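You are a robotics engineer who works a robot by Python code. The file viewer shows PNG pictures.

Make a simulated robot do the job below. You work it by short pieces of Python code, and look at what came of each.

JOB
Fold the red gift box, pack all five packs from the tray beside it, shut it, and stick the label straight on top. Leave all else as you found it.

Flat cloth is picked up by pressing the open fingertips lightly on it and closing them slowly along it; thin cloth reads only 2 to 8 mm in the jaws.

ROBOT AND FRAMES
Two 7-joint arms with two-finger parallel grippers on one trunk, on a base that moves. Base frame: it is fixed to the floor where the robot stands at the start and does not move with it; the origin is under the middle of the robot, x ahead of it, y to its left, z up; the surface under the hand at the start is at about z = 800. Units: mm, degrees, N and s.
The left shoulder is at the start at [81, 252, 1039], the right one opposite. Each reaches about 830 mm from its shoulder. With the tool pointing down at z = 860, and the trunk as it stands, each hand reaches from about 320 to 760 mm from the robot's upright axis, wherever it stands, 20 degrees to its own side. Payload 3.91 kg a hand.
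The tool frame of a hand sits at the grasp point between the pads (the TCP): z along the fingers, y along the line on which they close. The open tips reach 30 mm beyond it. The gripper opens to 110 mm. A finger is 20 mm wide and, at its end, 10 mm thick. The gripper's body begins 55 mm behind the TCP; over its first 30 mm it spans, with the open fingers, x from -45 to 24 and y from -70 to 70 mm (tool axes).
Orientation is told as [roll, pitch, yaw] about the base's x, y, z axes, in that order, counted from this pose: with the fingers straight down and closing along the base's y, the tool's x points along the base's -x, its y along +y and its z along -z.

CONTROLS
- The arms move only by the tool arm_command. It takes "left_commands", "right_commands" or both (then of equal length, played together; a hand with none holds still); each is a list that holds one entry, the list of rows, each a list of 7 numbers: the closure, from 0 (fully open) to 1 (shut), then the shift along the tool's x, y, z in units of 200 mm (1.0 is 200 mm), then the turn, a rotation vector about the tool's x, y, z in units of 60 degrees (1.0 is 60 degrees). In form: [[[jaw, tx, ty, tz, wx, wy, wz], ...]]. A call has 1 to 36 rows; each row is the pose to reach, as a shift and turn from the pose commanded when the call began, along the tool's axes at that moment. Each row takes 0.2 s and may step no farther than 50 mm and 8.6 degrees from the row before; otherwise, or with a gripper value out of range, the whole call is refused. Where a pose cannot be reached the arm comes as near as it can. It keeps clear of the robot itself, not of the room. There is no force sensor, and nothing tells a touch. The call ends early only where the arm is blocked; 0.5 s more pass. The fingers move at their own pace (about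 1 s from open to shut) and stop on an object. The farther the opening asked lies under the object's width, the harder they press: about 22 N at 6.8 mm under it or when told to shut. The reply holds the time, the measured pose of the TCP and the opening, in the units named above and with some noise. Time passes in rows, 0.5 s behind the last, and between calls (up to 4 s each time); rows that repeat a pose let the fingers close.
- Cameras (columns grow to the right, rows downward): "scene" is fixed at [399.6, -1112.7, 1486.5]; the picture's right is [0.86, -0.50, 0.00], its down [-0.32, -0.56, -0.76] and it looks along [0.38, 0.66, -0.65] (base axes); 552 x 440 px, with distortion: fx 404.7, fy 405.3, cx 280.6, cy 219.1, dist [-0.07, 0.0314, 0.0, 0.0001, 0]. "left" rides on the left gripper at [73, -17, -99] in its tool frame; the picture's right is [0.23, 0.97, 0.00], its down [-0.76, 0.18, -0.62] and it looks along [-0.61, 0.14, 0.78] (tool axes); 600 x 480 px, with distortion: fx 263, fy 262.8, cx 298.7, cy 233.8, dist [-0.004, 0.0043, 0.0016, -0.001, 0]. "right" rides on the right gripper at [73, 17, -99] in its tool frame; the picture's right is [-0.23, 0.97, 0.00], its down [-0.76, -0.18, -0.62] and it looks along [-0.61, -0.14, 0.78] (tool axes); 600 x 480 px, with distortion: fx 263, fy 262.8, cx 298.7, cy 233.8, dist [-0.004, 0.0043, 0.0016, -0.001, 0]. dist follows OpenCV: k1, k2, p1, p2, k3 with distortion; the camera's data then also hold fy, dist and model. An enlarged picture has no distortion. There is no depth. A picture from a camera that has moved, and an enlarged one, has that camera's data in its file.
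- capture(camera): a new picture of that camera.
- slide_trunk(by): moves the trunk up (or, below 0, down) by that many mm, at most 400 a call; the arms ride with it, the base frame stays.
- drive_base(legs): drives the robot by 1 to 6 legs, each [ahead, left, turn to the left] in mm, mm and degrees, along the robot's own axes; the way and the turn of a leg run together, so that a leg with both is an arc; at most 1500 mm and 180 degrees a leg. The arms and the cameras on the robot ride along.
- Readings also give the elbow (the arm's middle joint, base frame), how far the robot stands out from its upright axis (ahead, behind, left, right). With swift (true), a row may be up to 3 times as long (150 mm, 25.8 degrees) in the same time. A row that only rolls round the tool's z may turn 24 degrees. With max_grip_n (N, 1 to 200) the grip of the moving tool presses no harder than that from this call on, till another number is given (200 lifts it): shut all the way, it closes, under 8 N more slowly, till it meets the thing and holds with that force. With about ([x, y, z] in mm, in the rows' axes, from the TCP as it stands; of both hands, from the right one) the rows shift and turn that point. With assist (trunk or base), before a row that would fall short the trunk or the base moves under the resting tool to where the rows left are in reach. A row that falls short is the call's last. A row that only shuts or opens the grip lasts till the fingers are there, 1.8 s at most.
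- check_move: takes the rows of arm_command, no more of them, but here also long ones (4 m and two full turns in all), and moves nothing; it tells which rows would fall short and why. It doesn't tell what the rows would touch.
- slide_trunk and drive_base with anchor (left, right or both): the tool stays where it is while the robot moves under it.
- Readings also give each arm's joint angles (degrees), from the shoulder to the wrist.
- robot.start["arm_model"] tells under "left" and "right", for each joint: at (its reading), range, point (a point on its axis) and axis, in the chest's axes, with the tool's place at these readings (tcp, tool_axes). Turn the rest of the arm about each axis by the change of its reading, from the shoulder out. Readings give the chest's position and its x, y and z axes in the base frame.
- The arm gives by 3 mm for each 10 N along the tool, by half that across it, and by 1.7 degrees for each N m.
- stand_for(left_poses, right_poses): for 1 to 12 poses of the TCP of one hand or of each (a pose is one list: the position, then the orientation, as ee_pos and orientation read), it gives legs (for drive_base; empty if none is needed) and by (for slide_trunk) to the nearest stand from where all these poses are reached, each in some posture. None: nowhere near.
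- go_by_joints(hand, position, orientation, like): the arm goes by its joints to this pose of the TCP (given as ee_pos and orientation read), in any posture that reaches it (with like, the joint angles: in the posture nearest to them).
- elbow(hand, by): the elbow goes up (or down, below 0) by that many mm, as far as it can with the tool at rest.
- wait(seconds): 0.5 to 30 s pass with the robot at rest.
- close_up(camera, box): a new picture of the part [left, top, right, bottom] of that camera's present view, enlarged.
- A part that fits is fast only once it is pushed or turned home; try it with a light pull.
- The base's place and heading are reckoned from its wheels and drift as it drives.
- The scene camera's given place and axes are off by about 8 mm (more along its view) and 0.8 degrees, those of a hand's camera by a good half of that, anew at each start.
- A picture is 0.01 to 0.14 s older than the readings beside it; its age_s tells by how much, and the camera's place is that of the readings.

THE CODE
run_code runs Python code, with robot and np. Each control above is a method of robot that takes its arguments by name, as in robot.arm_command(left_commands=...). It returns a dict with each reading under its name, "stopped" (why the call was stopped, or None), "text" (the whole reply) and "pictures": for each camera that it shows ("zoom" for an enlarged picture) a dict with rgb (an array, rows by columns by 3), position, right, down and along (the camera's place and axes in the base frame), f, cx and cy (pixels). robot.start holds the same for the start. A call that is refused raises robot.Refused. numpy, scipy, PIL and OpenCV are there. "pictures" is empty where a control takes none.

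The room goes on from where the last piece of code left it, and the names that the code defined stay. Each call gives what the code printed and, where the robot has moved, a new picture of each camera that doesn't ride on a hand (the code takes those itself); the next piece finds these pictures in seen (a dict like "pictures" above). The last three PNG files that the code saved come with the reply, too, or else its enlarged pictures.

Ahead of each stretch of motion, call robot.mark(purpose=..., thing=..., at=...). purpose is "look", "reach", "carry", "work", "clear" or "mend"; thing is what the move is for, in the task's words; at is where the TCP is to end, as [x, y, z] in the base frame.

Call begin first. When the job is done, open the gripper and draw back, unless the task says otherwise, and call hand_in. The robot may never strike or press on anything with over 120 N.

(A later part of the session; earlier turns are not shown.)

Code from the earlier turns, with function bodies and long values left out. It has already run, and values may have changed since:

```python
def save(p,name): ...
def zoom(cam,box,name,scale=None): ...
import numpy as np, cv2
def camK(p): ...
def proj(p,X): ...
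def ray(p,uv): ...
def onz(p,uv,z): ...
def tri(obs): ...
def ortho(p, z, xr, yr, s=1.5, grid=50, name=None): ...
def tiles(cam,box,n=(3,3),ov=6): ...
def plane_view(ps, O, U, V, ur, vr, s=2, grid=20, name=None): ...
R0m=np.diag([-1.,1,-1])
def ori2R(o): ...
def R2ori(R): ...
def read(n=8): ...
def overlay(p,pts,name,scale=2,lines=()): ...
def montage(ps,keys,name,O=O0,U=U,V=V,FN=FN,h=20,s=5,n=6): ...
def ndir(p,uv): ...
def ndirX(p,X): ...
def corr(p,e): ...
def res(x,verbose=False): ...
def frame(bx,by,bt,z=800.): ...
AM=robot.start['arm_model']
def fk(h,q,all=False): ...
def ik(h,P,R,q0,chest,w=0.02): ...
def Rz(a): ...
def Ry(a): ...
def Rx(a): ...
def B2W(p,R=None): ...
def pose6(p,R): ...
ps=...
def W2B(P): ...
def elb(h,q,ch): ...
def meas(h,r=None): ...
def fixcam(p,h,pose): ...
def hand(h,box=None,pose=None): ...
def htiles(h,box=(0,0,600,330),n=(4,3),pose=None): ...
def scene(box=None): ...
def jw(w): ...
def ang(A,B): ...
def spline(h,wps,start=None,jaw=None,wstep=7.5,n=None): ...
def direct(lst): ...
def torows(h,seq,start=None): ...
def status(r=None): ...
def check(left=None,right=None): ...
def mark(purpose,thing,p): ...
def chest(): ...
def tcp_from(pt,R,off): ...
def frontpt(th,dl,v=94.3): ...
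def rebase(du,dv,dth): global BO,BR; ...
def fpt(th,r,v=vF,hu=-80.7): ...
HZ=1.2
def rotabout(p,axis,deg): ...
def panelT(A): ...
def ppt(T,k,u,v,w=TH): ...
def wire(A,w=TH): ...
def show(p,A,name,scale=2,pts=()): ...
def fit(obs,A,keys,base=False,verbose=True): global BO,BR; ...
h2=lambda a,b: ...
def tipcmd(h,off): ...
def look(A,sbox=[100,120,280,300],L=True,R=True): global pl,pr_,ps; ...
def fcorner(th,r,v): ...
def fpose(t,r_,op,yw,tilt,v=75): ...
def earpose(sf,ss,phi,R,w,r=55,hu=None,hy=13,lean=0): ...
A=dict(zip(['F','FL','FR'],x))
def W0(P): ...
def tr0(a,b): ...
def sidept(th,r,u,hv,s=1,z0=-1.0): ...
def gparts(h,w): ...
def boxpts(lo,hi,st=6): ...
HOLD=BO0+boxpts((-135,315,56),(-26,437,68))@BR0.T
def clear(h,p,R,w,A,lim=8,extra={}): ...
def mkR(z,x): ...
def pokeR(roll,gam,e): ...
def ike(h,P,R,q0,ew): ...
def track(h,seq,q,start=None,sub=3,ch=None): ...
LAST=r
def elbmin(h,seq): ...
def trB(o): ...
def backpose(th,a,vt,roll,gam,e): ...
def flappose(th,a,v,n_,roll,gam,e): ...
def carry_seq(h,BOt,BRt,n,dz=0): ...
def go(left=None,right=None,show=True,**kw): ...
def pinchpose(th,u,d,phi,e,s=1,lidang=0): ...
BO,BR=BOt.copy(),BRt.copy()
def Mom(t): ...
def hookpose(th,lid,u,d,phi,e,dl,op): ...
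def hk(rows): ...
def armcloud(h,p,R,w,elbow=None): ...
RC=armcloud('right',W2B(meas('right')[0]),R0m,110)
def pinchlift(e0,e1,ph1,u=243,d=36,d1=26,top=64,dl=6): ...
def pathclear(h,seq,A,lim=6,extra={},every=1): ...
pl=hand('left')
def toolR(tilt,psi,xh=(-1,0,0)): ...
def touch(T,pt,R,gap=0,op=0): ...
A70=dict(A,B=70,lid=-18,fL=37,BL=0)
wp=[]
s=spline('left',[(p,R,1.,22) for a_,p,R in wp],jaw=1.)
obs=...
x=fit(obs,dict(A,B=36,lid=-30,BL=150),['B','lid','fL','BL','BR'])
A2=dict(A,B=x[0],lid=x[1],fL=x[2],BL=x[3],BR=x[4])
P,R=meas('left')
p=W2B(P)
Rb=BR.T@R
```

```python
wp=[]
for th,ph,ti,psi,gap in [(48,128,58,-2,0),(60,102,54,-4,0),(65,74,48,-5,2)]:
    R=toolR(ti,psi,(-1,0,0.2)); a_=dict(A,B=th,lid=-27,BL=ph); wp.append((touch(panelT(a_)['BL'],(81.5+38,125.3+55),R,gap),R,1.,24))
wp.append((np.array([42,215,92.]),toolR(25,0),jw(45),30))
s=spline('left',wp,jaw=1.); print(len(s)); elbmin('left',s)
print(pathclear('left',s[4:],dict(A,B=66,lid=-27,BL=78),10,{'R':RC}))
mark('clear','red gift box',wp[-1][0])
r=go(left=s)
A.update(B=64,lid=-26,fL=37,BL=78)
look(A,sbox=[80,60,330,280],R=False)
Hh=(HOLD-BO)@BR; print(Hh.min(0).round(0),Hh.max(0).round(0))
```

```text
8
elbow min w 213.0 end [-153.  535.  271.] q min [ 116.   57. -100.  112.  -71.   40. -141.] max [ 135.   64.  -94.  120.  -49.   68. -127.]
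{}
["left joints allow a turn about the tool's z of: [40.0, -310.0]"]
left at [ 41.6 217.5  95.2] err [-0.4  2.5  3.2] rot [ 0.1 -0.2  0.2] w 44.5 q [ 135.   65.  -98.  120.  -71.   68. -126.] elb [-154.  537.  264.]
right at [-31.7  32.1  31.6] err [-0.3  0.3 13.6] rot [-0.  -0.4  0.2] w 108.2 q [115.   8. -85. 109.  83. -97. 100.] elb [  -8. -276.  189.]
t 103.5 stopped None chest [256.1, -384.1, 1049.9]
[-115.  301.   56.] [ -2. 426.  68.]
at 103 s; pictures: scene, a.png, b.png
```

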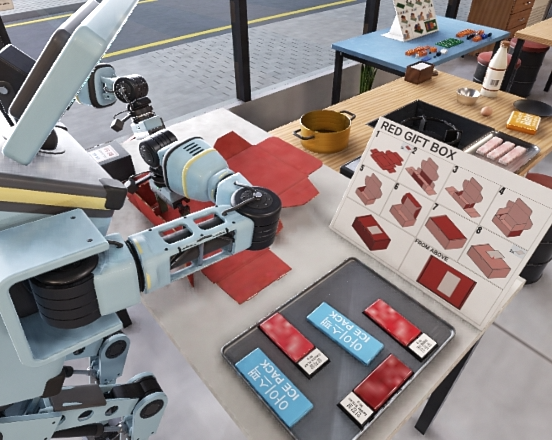

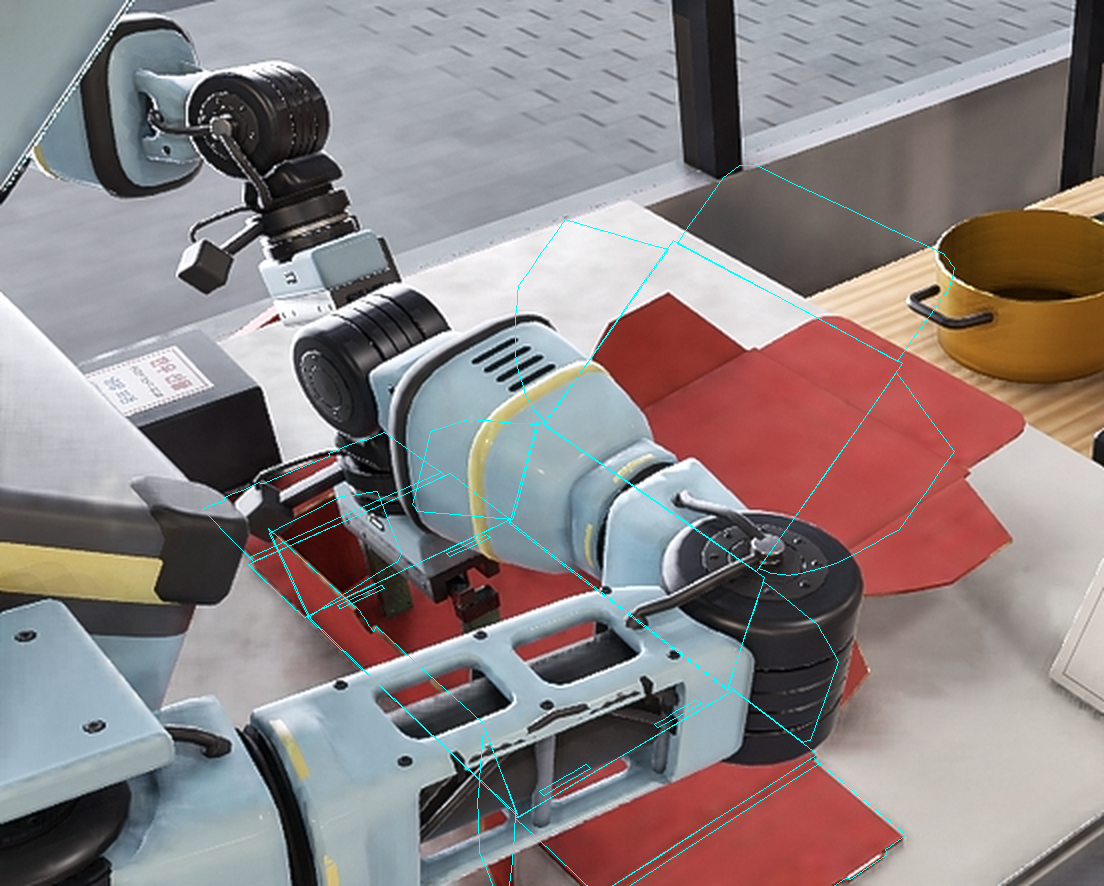

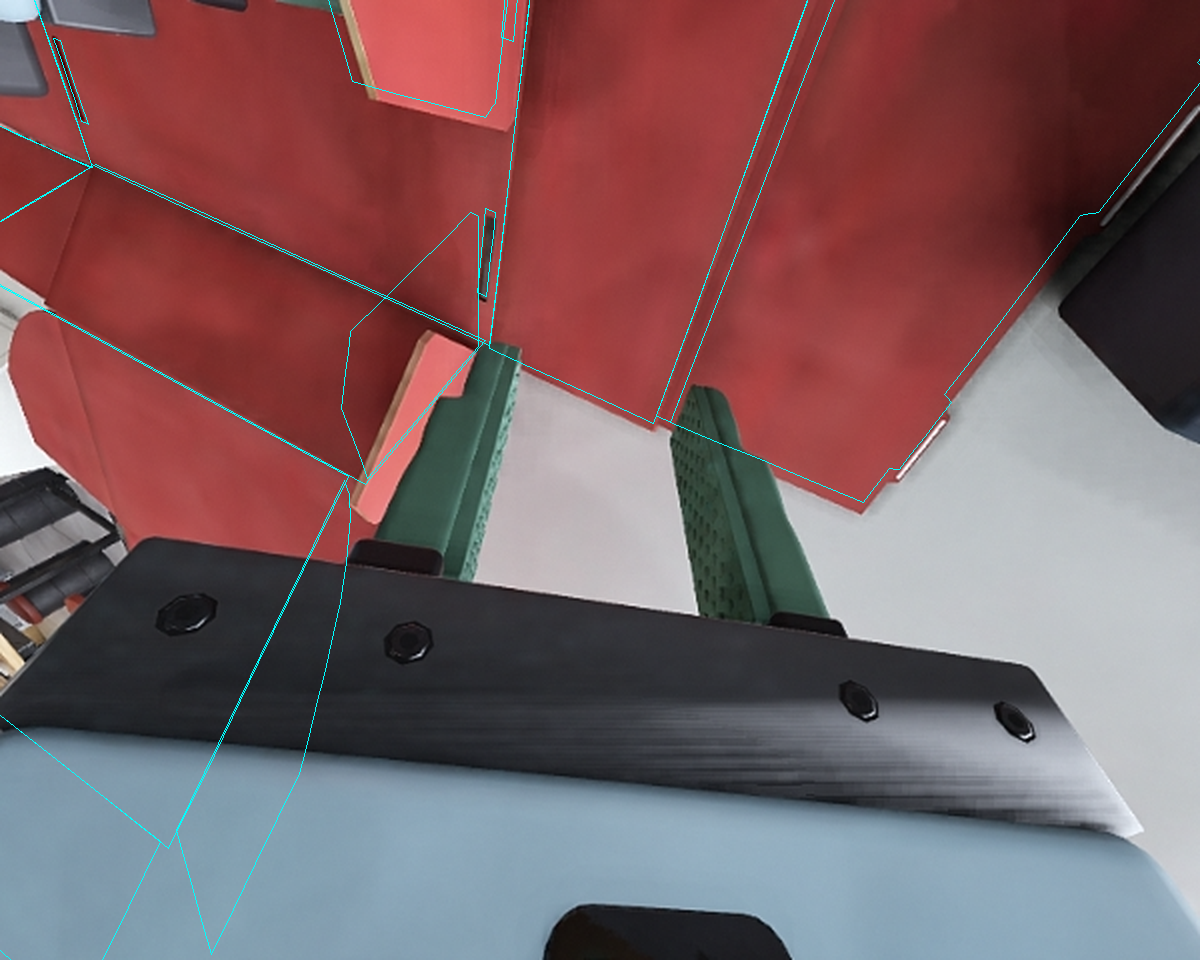

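```python
ps_old,pl_old=ps,pl
ps=scene([80,60,330,280]); pl=hand('left')
d=np.abs(ps['rgb'].astype(int)-ps_old['rgb'].astype(int)).max(2); print((d>60).sum())
obs=[(pl,h2(46,304),'B',163,-125.6),(ps,h2(1013,541),'fR',290.6,-189),(ps,h2(953,584),'fR',233,-189),(ps,h2(667,293),'fL',290.6,189),(ps,h2(970,470),'lid',323,-117.6),(pl,h2(430,333),'BL',89.5,202.7),(pl,h2(353,503),'BL',144.8,202.7)]
x=fit(obs,dict(A,B=36,lid=-30,BL=90),['B','lid','fL','BL'])
A2=dict(A,B=x[0],lid=x[1],fL=x[2],BL=x[3]); show(pl,A2,'b.png'); show(ps,A2,'a.png')
pr_=hand('right'); show(pr_,A2,'c.png')
```

```text
0
{'B': np.float64(33.2), 'lid': np.float64(-28.3), 'fL': np.float64(36.7), 'BL': np.float64(73.7)} base [] res mm [ 0.5  1.2 -0.6 -1.3 -1.2 -1.8 -0.1 -0.1 -0.9  1.9 -1.2  0.7  1.7 -1.8]
at 103 s; pictures: b.png, a.png, c.png
```

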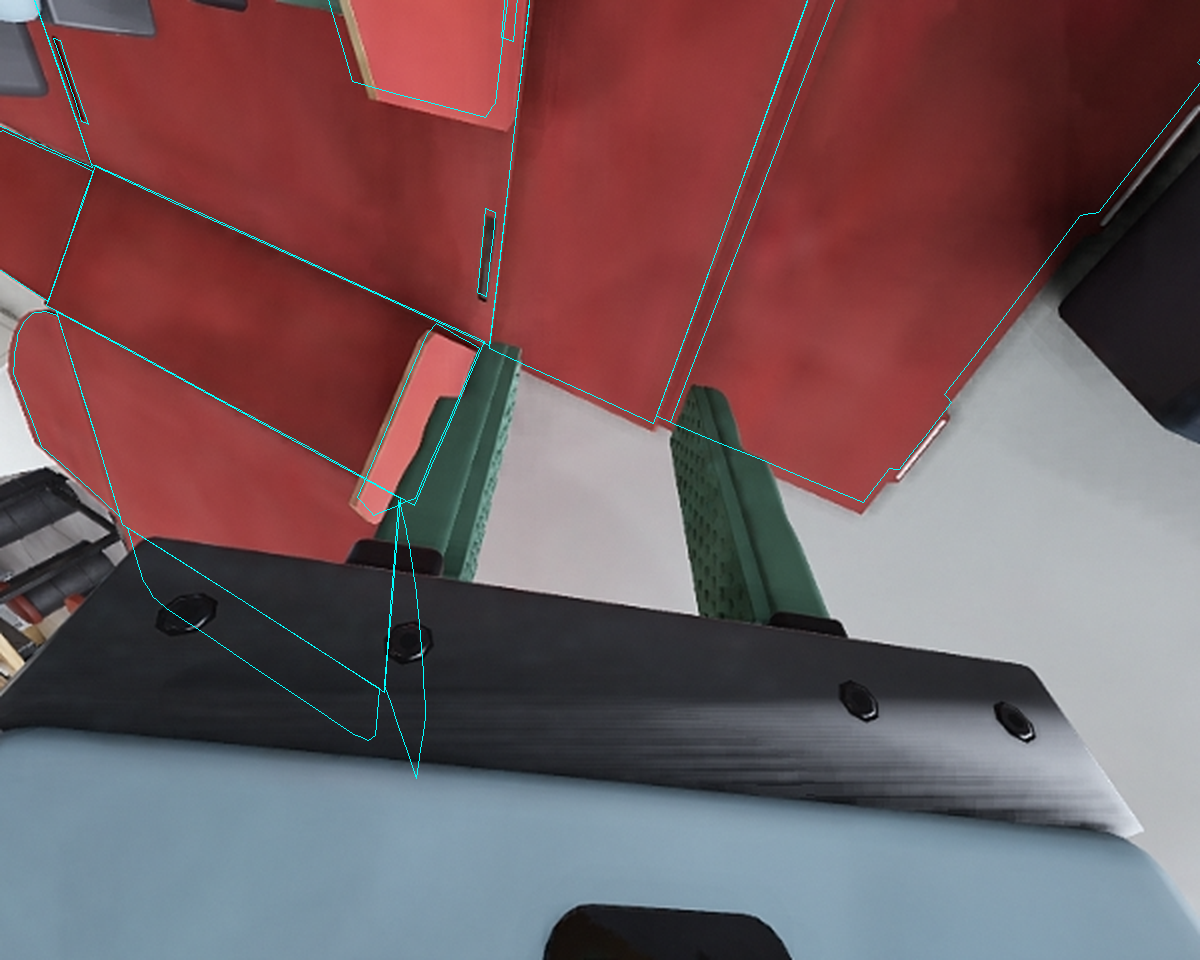

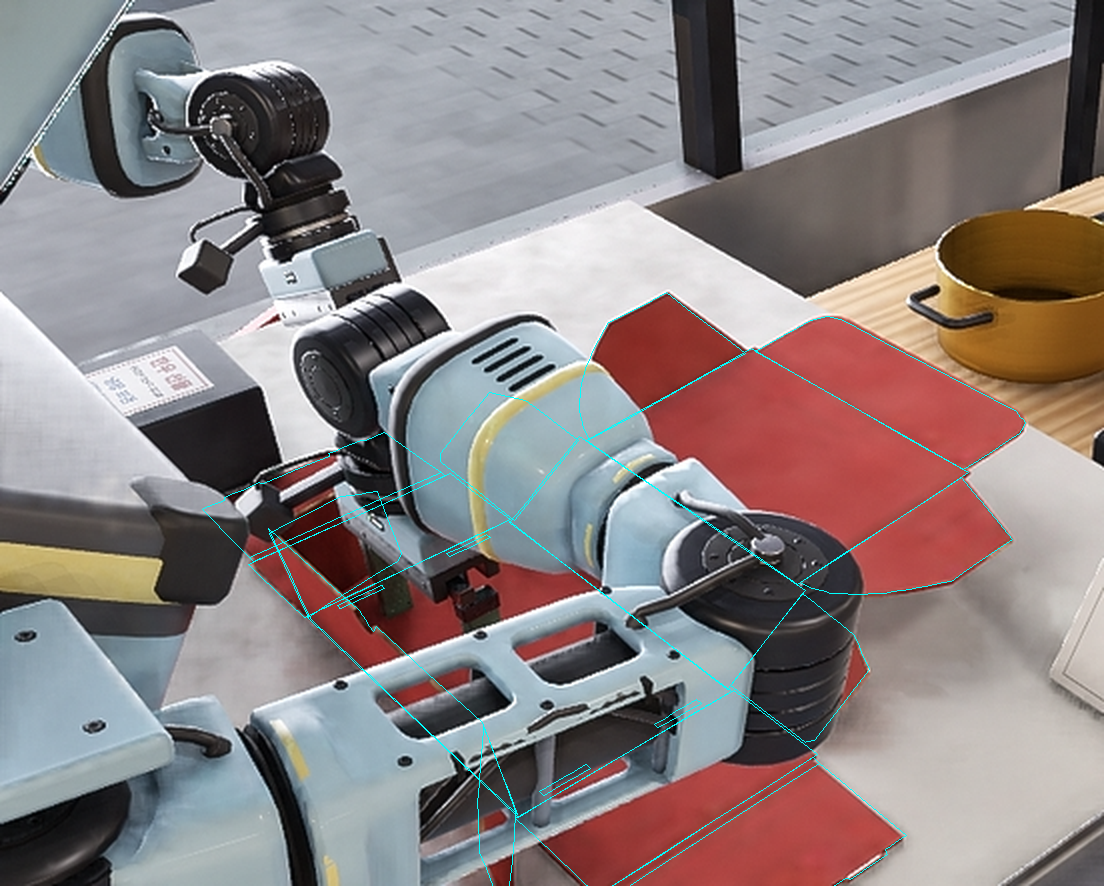

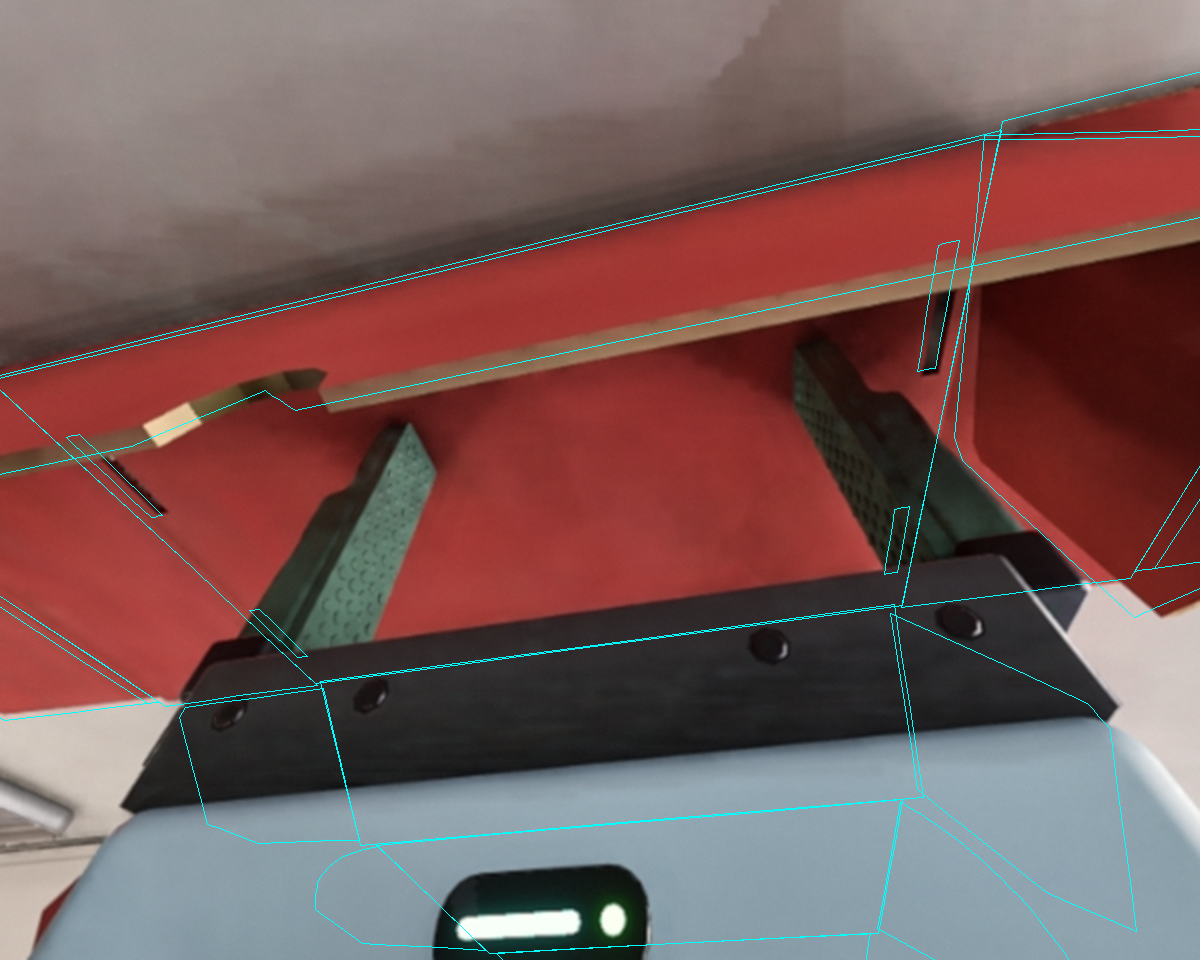

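```python
A.update(B=33.2,lid=-28.3,fL=37,BL=74,BR=0)
def aboutB(p,R,d):  # rotate a pose about the back crease, d>0 raises the wall
    Q=Ry(-d); c=np.array([81.5,0,HZ]); return c+Q@(np.array(p,float)-c),Q@R
pE=np.array([24,125.3,35.]); 
pS,RS=aboutB(pE,R0m,-44); print(pS.round(1),RS[:,2].round(2),RS[:,0].round(2))
off=np.array([0,12,0])
pPre=pS+off+RS[:,0]*36-RS[:,2]*32
RC=armcloud('right',[-22,-55,33],R0m,110)
sL=spline('left',[(pPre+[-2,40,2],aboutB(pE,R0m,-28)[1]@Rx(0),jw(46),30),(pPre,RS,jw(46),25),(pS+off,RS,jw(46),18)])
print(len(sL),pathclear('left',sL,A,12,{'R':RC}))
arc=[aboutB(pE,R0m,-d) for d in(44,33,22,11,0)]
for d,(p,R) in zip((44,33,22,11,0),arc): print(d,p.round(0),clear('left',p,R,3,dict(A,B=77-d,BL=90),12,{'R':RC}))
print(clear('left',pE-[0,0,2.6],R0m,110,dict(A,B=72),15,{'R':RC}))
s2=spline('left',[(p,R,1.,15) for p,R in arc],start=sL[-1][:2],jaw=1.)
elbmin('left',sL+s2); rr=check(left=sL+s2)
```

```text
[ 63.6 125.3  65.5] [-0.69  0.   -0.72] [-0.72  0.    0.69]
10 {'tip/BL': (9.8, 4), 'fing/BL': (12.0, 8), 'body/BL': (2.8, 9), 'block/BL': (5.8, 9)}
44 [ 64. 125.  65.] {'tip/BL': 0.3, 'fing/BL': 0.3, 'clamp/BL': 0.3, 'body/BL': 2.2, 'block/BL': 5.2}
33 [ 52. 125.  61.] {'tip/BL': 0.3, 'fing/BL': 0.3, 'clamp/BL': 0.3, 'body/BL': 2.2, 'block/BL': 5.2}
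22 [ 41. 125.  54.] {'tip/BL': 0.3, 'fing/BL': 0.3, 'clamp/BL': 0.3, 'body/BL': 2.2, 'block/BL': 5.2}
11 [ 32. 125.  45.] {'tip/base': 11.6, 'tip/BL': 0.3, 'tip/L': 11.6, 'fing/BL': 0.3, 'clamp/BL': 0.3, 'body/BL': 2.2, 'block/BL': 5.2}
0 [ 24. 125.  35.] {'tip/table': 5.0, 'tip/base': 2.6, 'tip/BL': 0.3, 'tip/L': 2.6, 'fing/BL': 0.3, 'clamp/BL': 0.3, 'body/BL': 2.2, 'block/BL': 5.2}
{'tip/table': 2.4, 'tip/L': -0.0, 'tip/base': -0.0, 'body/BL': -0.9, 'block/BL': 0.5}
elbow min w 259.0 end [-45. 415. 306.] q min [ 129.   24. -110.   77.  -84.   74. -126.] max [139.  59. -99. 119. -44. 109. -98.]
every row is in reach
at 103 s; pictures: scene
```

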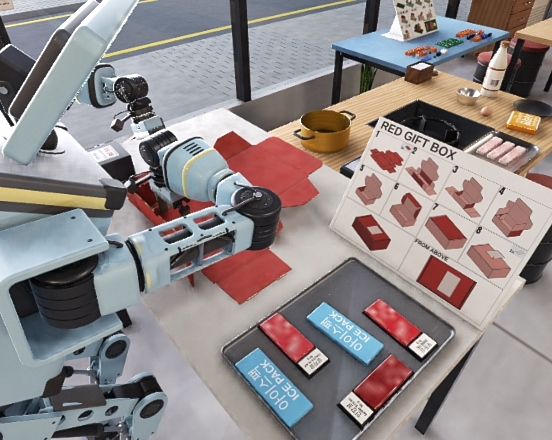

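```python
pE=np.array([25,125.3,37.]); pS,RS=aboutB(pE,R0m,-44); pPre=pS+off+RS[:,0]*36-RS[:,2]*30
sL=spline('left',[(pPre+[-2,40,2],aboutB(pE,R0m,-28)[1],jw(46),30),(pPre,RS,jw(46),25),(pS+off,RS,jw(46),18)])
sR=spline('right',[([-30,24,43],R0m,0.,14),([-23,-42,43],R0m,0.,30),([-22,-50,33],R0m,0.,12),([-22,-50,21],R0m,0.,10)])
print(len(sL),len(sR)); elbmin('right',sR)
mark('reach','red gift box',pS+off)
r=go(left=sL,right=sR)
look(A,sbox=[80,60,330,280],R=False)
```

```text
10 7
elbow min w 184.0 end [ -30. -357.  184.] q min [113.   8. -85. 109.  82. -98.  94.] max [116.  22. -83. 119.  85. -96.  99.]
["left joints allow a turn about the tool's z of: [50.0, -320.0]", "right joints allow a turn about the tool's z of: [80.0, -260.0]"]
left at [ 64.2 139.1  64.6] err [-1.5  1.8 -1.6] rot [ 0.3  0.  -0.3] w 45.3 q [ 128.   25. -105.   77.  -48.  106. -126.] elb [-12. 356. 260.]
right at [-21.4 -50.3  32.9] err [ 0.6 -0.3 11.9] rot [ 0.  -0.4  0.3] w 108.2 q [114.  22. -84. 119.  83. -96.  94.] elb [ -24. -357.  194.]
t 105.9 stopped None chest [255.5, -384.4, 1050.0]
at 106 s; pictures: scene, a.png, b.png
```

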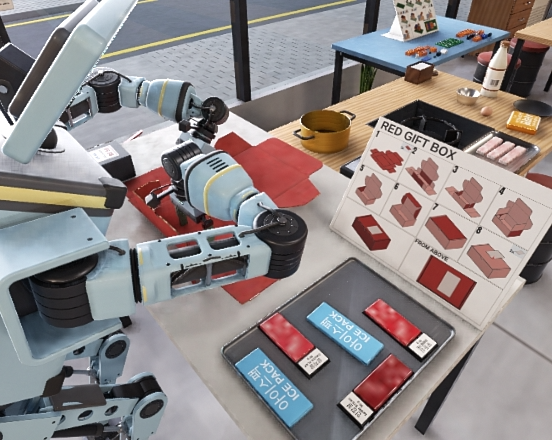

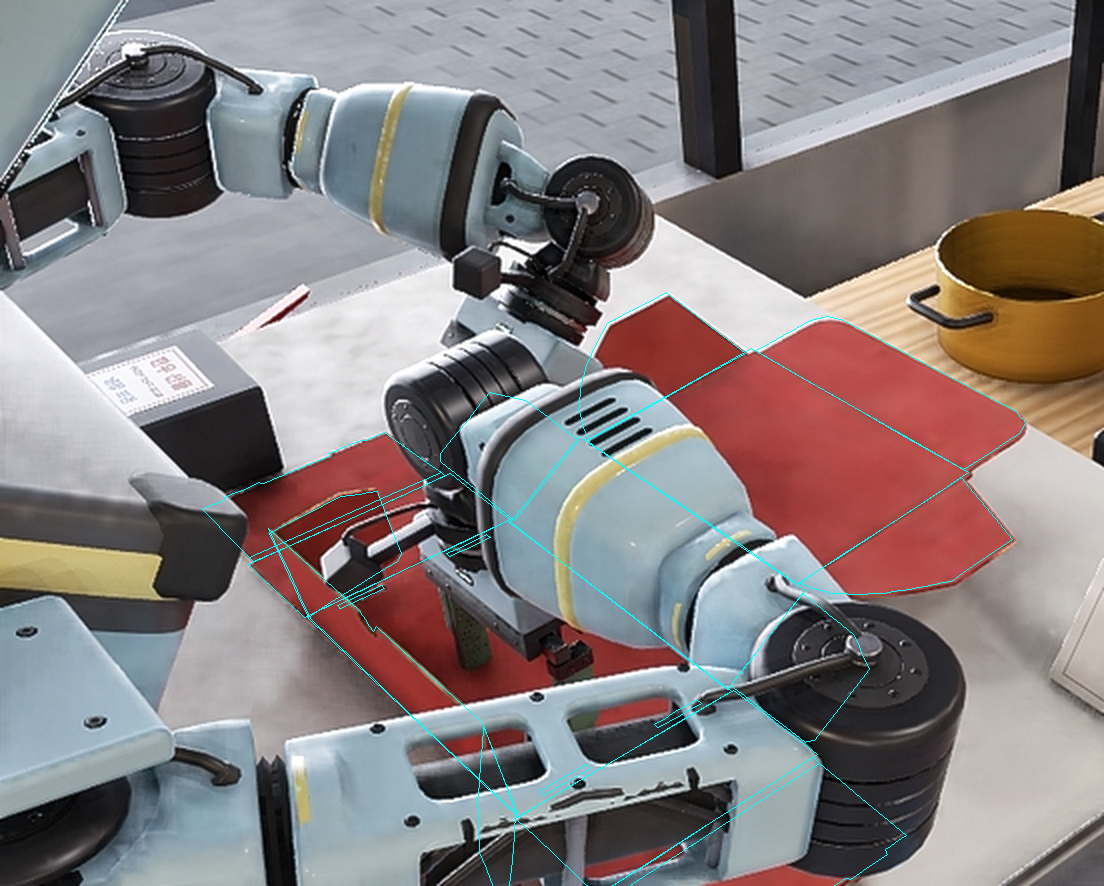

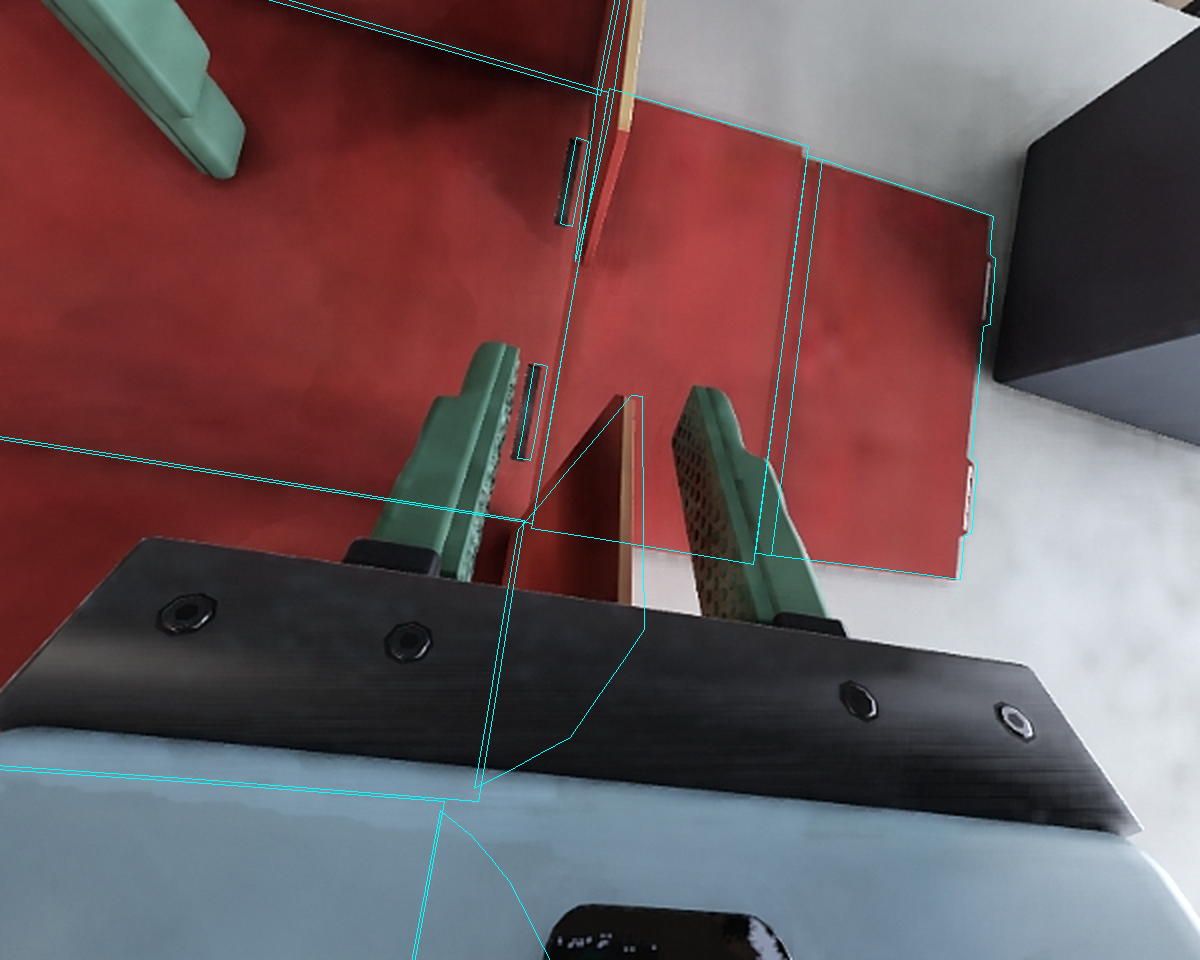

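```python
jl=jw(0.6)
arc=[aboutB(pE+[0,-0.5,0],R0m,-d) for d in(44,33,22,11,0)]
s=direct([(pS+off*0.5,RS,jw(22)),(arc[0][0],RS,jl),(arc[0][0],RS,jl)])
s+=spline('left',[(p,R,jl,12) for p,R in arc[1:]],start=s[-1][:2],jaw=jl)
pH=np.array([25,124,36.])
s+=direct([(pH,R0m,0.),(pH,R0m,0.),(pH-[0,0,8],R0m,0.),(pH-[0,0,17],R0m,0.)])
mark('work','red gift box',pH-[0,0,3])
r=go(left=s)
A.update(B=72,BL=74)
look(A,sbox=[100,60,350,280],R=True)
```

```text
["left joints allow a turn about the tool's z of: [70.0, -270.0]"]
left at [ 21.7 125.   33. ] err [-3.3  1.  14. ] rot [-0.1 -1.7  0.1] w 109.4 q [ 138.   36. -111.  120.  -87.   74.  -96.] elb [-42. 413. 305.]
right at [-21.6 -50.1  32.9] err [ 0.4 -0.1 11.9] rot [ 0.  -0.6  0.5] w 108.2 q [114.  22. -84. 119.  83. -96.  94.] elb [ -31. -356.  193.]
t 108.8 stopped None chest [253.5, -385.4, 1054.7]
at 109 s; pictures: scene, a.png, b.png, c.png
```

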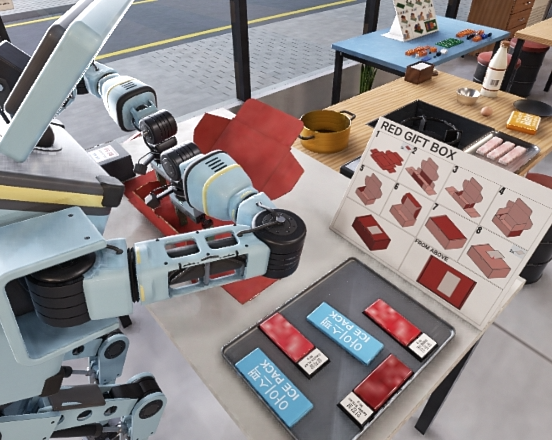

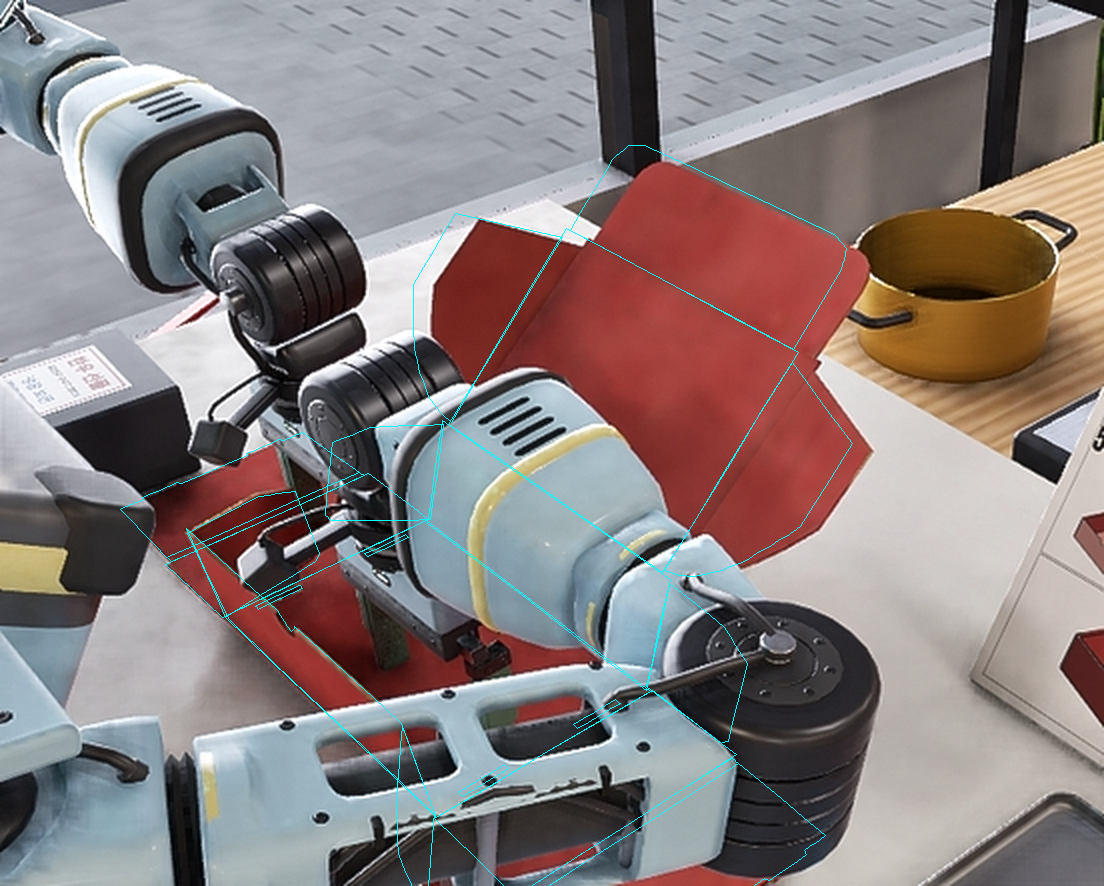

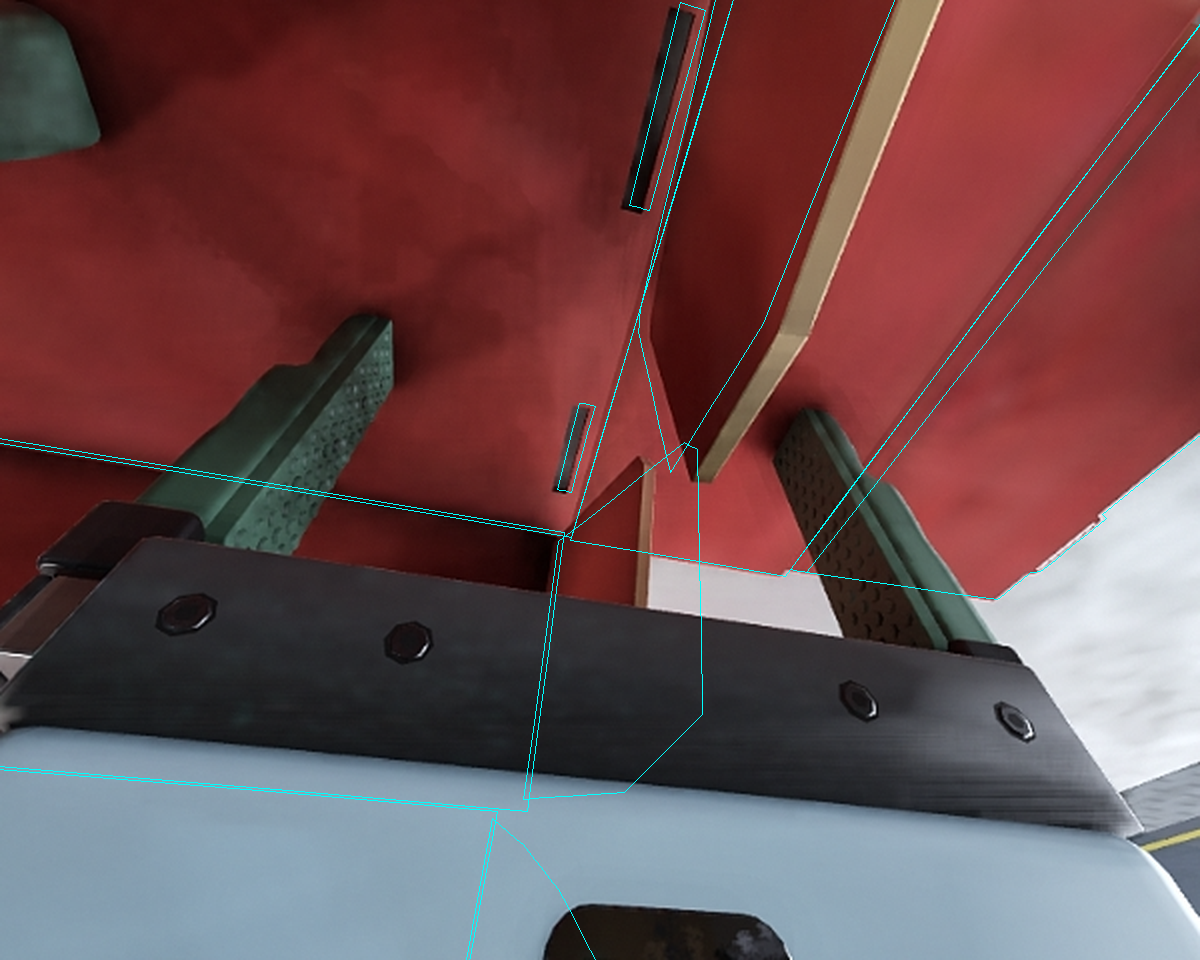

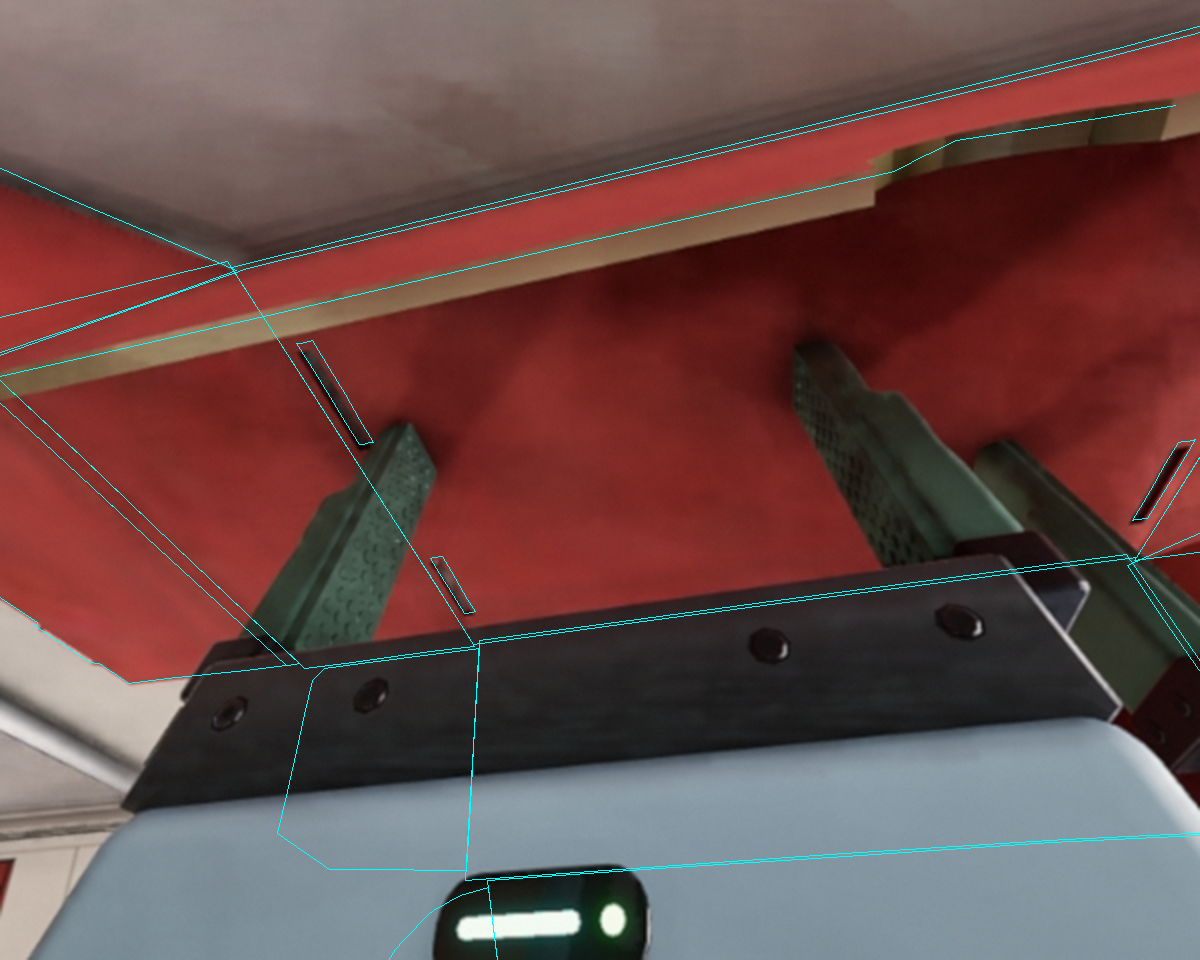

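```python
obs=[(ps,h2(873,452),'fR',290.6,-189),(ps,h2(825,531),'fR',233,-189),(ps,h2(480,220),'fL',290.6,189),(ps,h2(818,362),'lid',323,-117.6),(ps,h2(588,242),'lid',323,117.6),(pl,h2(644,458),'BL',87,201)]
x=fit(obs,A,['B','lid','fL','BL']); A.update(B=x[0],lid=x[1],fL=x[2],BL=x[3])
pL,RLm=W2B(meas('left')[0]),BR.T@meas('left')[1]
print(clear('left',pL,RLm,110,A,15))
LC=armcloud('left',pL,RLm,110)
print(AM['right']['range'])
def toolRs(tilt,psi,xh,s=-1):
    t,p=np.radians([tilt,psi]); return mkR([np.sin(t)*np.sin(p),-s*np.sin(t)*np.cos(p),-np.cos(t)],xh)
def tr(h,seq,q0=None,every=1):
    t=track(h,seq,LAST[h+'_joint angles'] if q0 is None else q0,sub=1)
    for i,a in enumerate(t):
        if i%every==0 or i==len(t)-1: print(i,W2B(seq[i][0]).round(0),a[0].round(0),a[1].round(0),a[2:] if len(a)>2 else '')
    return t
```

```text
{'B': np.float64(65.5), 'lid': np.float64(-27.5), 'fL': np.float64(35.7), 'BL': np.float64(83.3)} base [] res mm [-0.8 -0.5 -5.  -1.1  1.3 -0.7  1.4  0.8  1.4 -1.5 -0.2  1. ]
{'tip/table': 2.6, 'tip/L': 0.2, 'tip/base': 0.5, 'body/BL': -3.4, 'block/BL': -0.5}
[[-66.0, 170.0], [-23.0, 147.0], [-147.0, 147.0], [2.0, 144.0], [-164.0, 164.0], [-115.0, 115.0], [-172.0, 172.0]]
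at 109 s; pictures: none, as the robot has not moved
```

```python
A.update(F=84,FR=-38)
def leanR(du,dv,yaw=0):  # wrist leaning by du toward +u and dv toward +v
    z=-np.array([np.tan(np.radians(du)),np.tan(np.radians(dv)),1]); return mkR(z,Rz(yaw)@[-1,0,0])
wp=[]
for F_,ph,a,d,du,dv,gap in [(84,-38,40,58,8,2,9),(86,-10,36,57,6,0,0),(87,20,30,56,3,-3,0),(86,50,26,55,2,-6,0),(85,80,22,55,4,-7,0),(83,110,20,55,7,-6,0),(81,138,19,55,10,-3,0),(79,166,19,55,12,0,0)]:
    R=leanR(du,dv); a_=dict(A,F=F_,FR=ph); p=touch(panelT(a_)['FR'],(-81.5-a,-125.3-d),R,gap+(4 if ph<0 else 0)); wp.append((a_,p,R))
    print(F_,ph,p.round(0),clear('right',p,R,0,a_,10,{'L':LC}))
p0,R0_=wp[0][1],wp[0][2]
pre=[([-24,-54,50],R0m,0.1,20),([-50,-90,122],leanR(3,0),0.6,42),(p0-R0_[:,2]*62+[2,4,0],R0_,1.,42),(p0,R0_,1.,26)]
s1=spline('right',pre); print(len(s1),pathclear('right',s1,A,12,{'L':LC}))
s2=spline('right',[(p,R,1.,24) for a_,p,R in wp[1:]],start=s1[-1][:2],jaw=1.)
t=tr('right',s1+s2)
```

```text
84 -38 [-138. -151.   67.] {'tip/FR': 8.9, 'fing/FR': 3.4}
86 -10 [-106. -173.   67.] {'tip/FR': 0.3, 'fing/FR': -2.7}
87 20 [ -74. -189.   62.] {'tip/FR': -1.6, 'fing/FR': -4.4}
86 50 [ -51. -175.   59.] {'tip/FR': 0.2, 'fing/FR': -3.1}
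85 80 [ -35. -150.   57.] {'tip/FR': 0.2, 'fing/FR': -2.7}
83 110 [ -19. -121.   55.] {'tip/FR': 0.8, 'fing/FR': -0.7}
81 138 [-32. -97.  53.] {'tip/FR': 0.8, 'fing/FR': 3.2}
79 166 [-55. -81.  50.] {'tip/FR': 0.3, 'fing/FR': 8.1}
9 {'tip/table': (6.9, 0), 'tip/base': (4.5, 0), 'tip/FR': (8.9, 8), 'fing/FR': (3.4, 8)}
0 [-23. -52.  37.] [114.  22. -84. 118.  84. -96.  94.] [ -32. -359.  196.] 
1 [-26. -57.  61.] [116.  23. -82. 119.  88. -98.  94.] [ -32. -363.  209.] 
2 [-37. -73. 102.] [ 119.   25.  -77.  122.   95. -101.   95.] [ -35. -375.  230.] 
3 [-53. -93. 123.] [ 121.   28.  -74.  125.  100. -103.   96.] [ -42. -393.  240.] 
4 [ -88. -120.  126.] [ 121.   33.  -73.  132.  105. -103.  100.] [ -54. -416.  241.] 
5 [-122. -142.  128.] [ 121.   36.  -71.  139.  110. -103.  104.] [ -65. -434.  242.] 
6 [-132. -148.  123.] [ 120.   37.  -71.  141.  110. -103.  105.] [ -68. -439.  239.] 
7 [-136. -150.  100.] [ 117.   38.  -74.  143.  106. -101.  105.] [ -72. -443.  224.] 
8 [-138. -151.   67.] [ 113.   39.  -78.  144.   99. -100.  104.] [ -77. -447.  202.] 
9 [-120. -165.   67.] [ 113.   43.  -77.  143.   97. -100.   98.] [ -92. -466.  203.] 
10 [-102. -176.   67.] [112.  47. -76. 141.  96. -99.  92.] [-105. -481.  204.] 
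11 [ -81. -187.   63.] [111.  50. -75. 139.  93. -98.  87.] [-119. -495.  202.] 
12 [ -63. -186.   61.] [110.  51. -75. 136.  91. -96.  83.] [-122. -497.  200.] 
13 [ -46. -169.   58.] [110.  48. -75. 133.  90. -94.  82.] [-111. -485.  195.] 
14 [ -35. -150.   57.] [110.  44. -75. 128.  91. -94.  82.] [ -95. -468.  192.] 
15 [ -23. -130.   56.] [110.  39. -76. 124.  92. -95.  82.] [ -78. -446.  190.] 
16 [ -21. -111.   54.] [111.  34. -77. 120.  93. -97.  84.] [ -63. -423.  190.] 
17 [-36. -93.  53.] [111.  30. -78. 119.  95. -98.  88.] [ -51. -401.  189.] 
18 [-55. -81.  50.] [112.  27. -79. 120.  96. -99.  92.] [ -43. -384.  187.]
at 109 s; pictures: none, as the robot has not moved
```

```python
def place(h,A_,panel,pt,R,gap=0,op=0):
    T=panelT(A_)[panel]; n=T[:3,2]; p=touch(T,pt,R,12+gap,op)
    for it in range(5):
        c=clear(h,p,R,op,A_,60); d=min(v for k,v in c.items() if k.endswith('/'+panel))
        p=p+n*(d-gap)*0.9
    return p
wp=[]
for F_,ph,a,d,du,dv,gap in [(84,-38,50,60,14,3,6),(86,-8,44,58,9,0,0),(87,22,34,56,4,-2,0),(86,52,27,55,2,-5,0),(85,82,22,55,4,-7,0),(83,112,20,55,7,-6,0),(81,140,19,55,10,-3,0),(78,167,19,55,12,0,0)]:
    R=leanR(du,dv); a_=dict(A,F=F_,FR=ph); p=place('right',a_,'FR',(-81.5-a,-125.3-d),R,gap); wp.append((a_,p,R))
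    print(F_,ph,p.round(0),clear('right',p,R,0,a_,10,{'L':LC}))
p0,R0_=wp[0][1],wp[0][2]
pre=[([-24,-54,50],R0m,0.1,20),([-50,-90,122],leanR(6,1),0.6,42),(np.array([p0[0]+2,p0[1],124]),R0_,1.,42),(p0,R0_,1.,26)]
s1=spline('right',pre); print(len(s1),pathclear('right',s1,A,12,{'L':LC}))
sE=spline('right',pre+[(p,R,1.,24) for a_,p,R in wp[1:]]); elbmin('right',sE); rr=check(right=sE)
```

```text
84 -38 [-139. -151.   77.] {'tip/FR': 9.8, 'fing/FR': 6.0}
86 -8 [-106. -176.   75.] {'tip/FR': 1.2, 'fing/FR': -0.0}
87 22 [ -77. -191.   66.] {'tip/FR': 3.8, 'fing/FR': -0.0}
86 52 [ -53. -176.   60.] {'tip/FR': 4.6, 'fing/FR': -0.0}
85 82 [ -34. -152.   57.] {'tip/FR': 4.1, 'fing/FR': -0.0}
83 112 [ -20. -119.   55.] {'tip/FR': 1.2, 'fing/FR': 0.0}
81 140 [-34. -95.  53.] {'tip/FR': 0.0, 'fing/FR': 2.6}
78 167 [-56. -80.  50.] {'tip/FR': -0.0, 'fing/FR': 8.5}
9 {'tip/table': (6.1, 0), 'tip/base': (3.7, 0), 'tip/F': (10.4, 4), 'tip/FR': (9.8, 8), 'fing/FR': (6.0, 8)}
elbow min w 184.0 end [ -43. -383.  184.] q min [ 109.   22.  -84.  118.   84. -104.   82.] max [121.  50. -72. 141. 114. -95. 104.]
every row is in reach
at 109 s; pictures: scene
```

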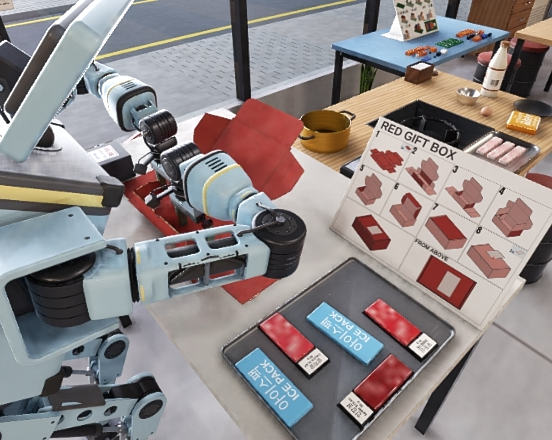

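```python
mark('work','red gift box',wp[-1][1])
r=go(right=sE)
A.update(F=78,FR=165)
look(A,sbox=[100,100,350,320],L=False,R=True)
```

```text
["right joints allow a turn about the tool's z of: [80.0, -260.0]"]
left at [ 22.4 123.6  33.9] err [-2.6 -0.4 14.9] rot [-0.1 -1.7  0. ] w 109.4 q [ 138.   36. -110.  120.  -87.   74.  -96.] elb [-41. 415. 303.]
right at [-58.  -81.9  50.5] err [-2.1 -1.7  0.6] rot [-0.1 -0.3  0.4] w 0.0 q [118.  28. -85. 122.  99. -94.  92.] elb [ -36. -387.  213.]
t 113.4 stopped None chest [255.7, -384.5, 1053.1]
at 113 s; pictures: scene, a.png, c.png
```

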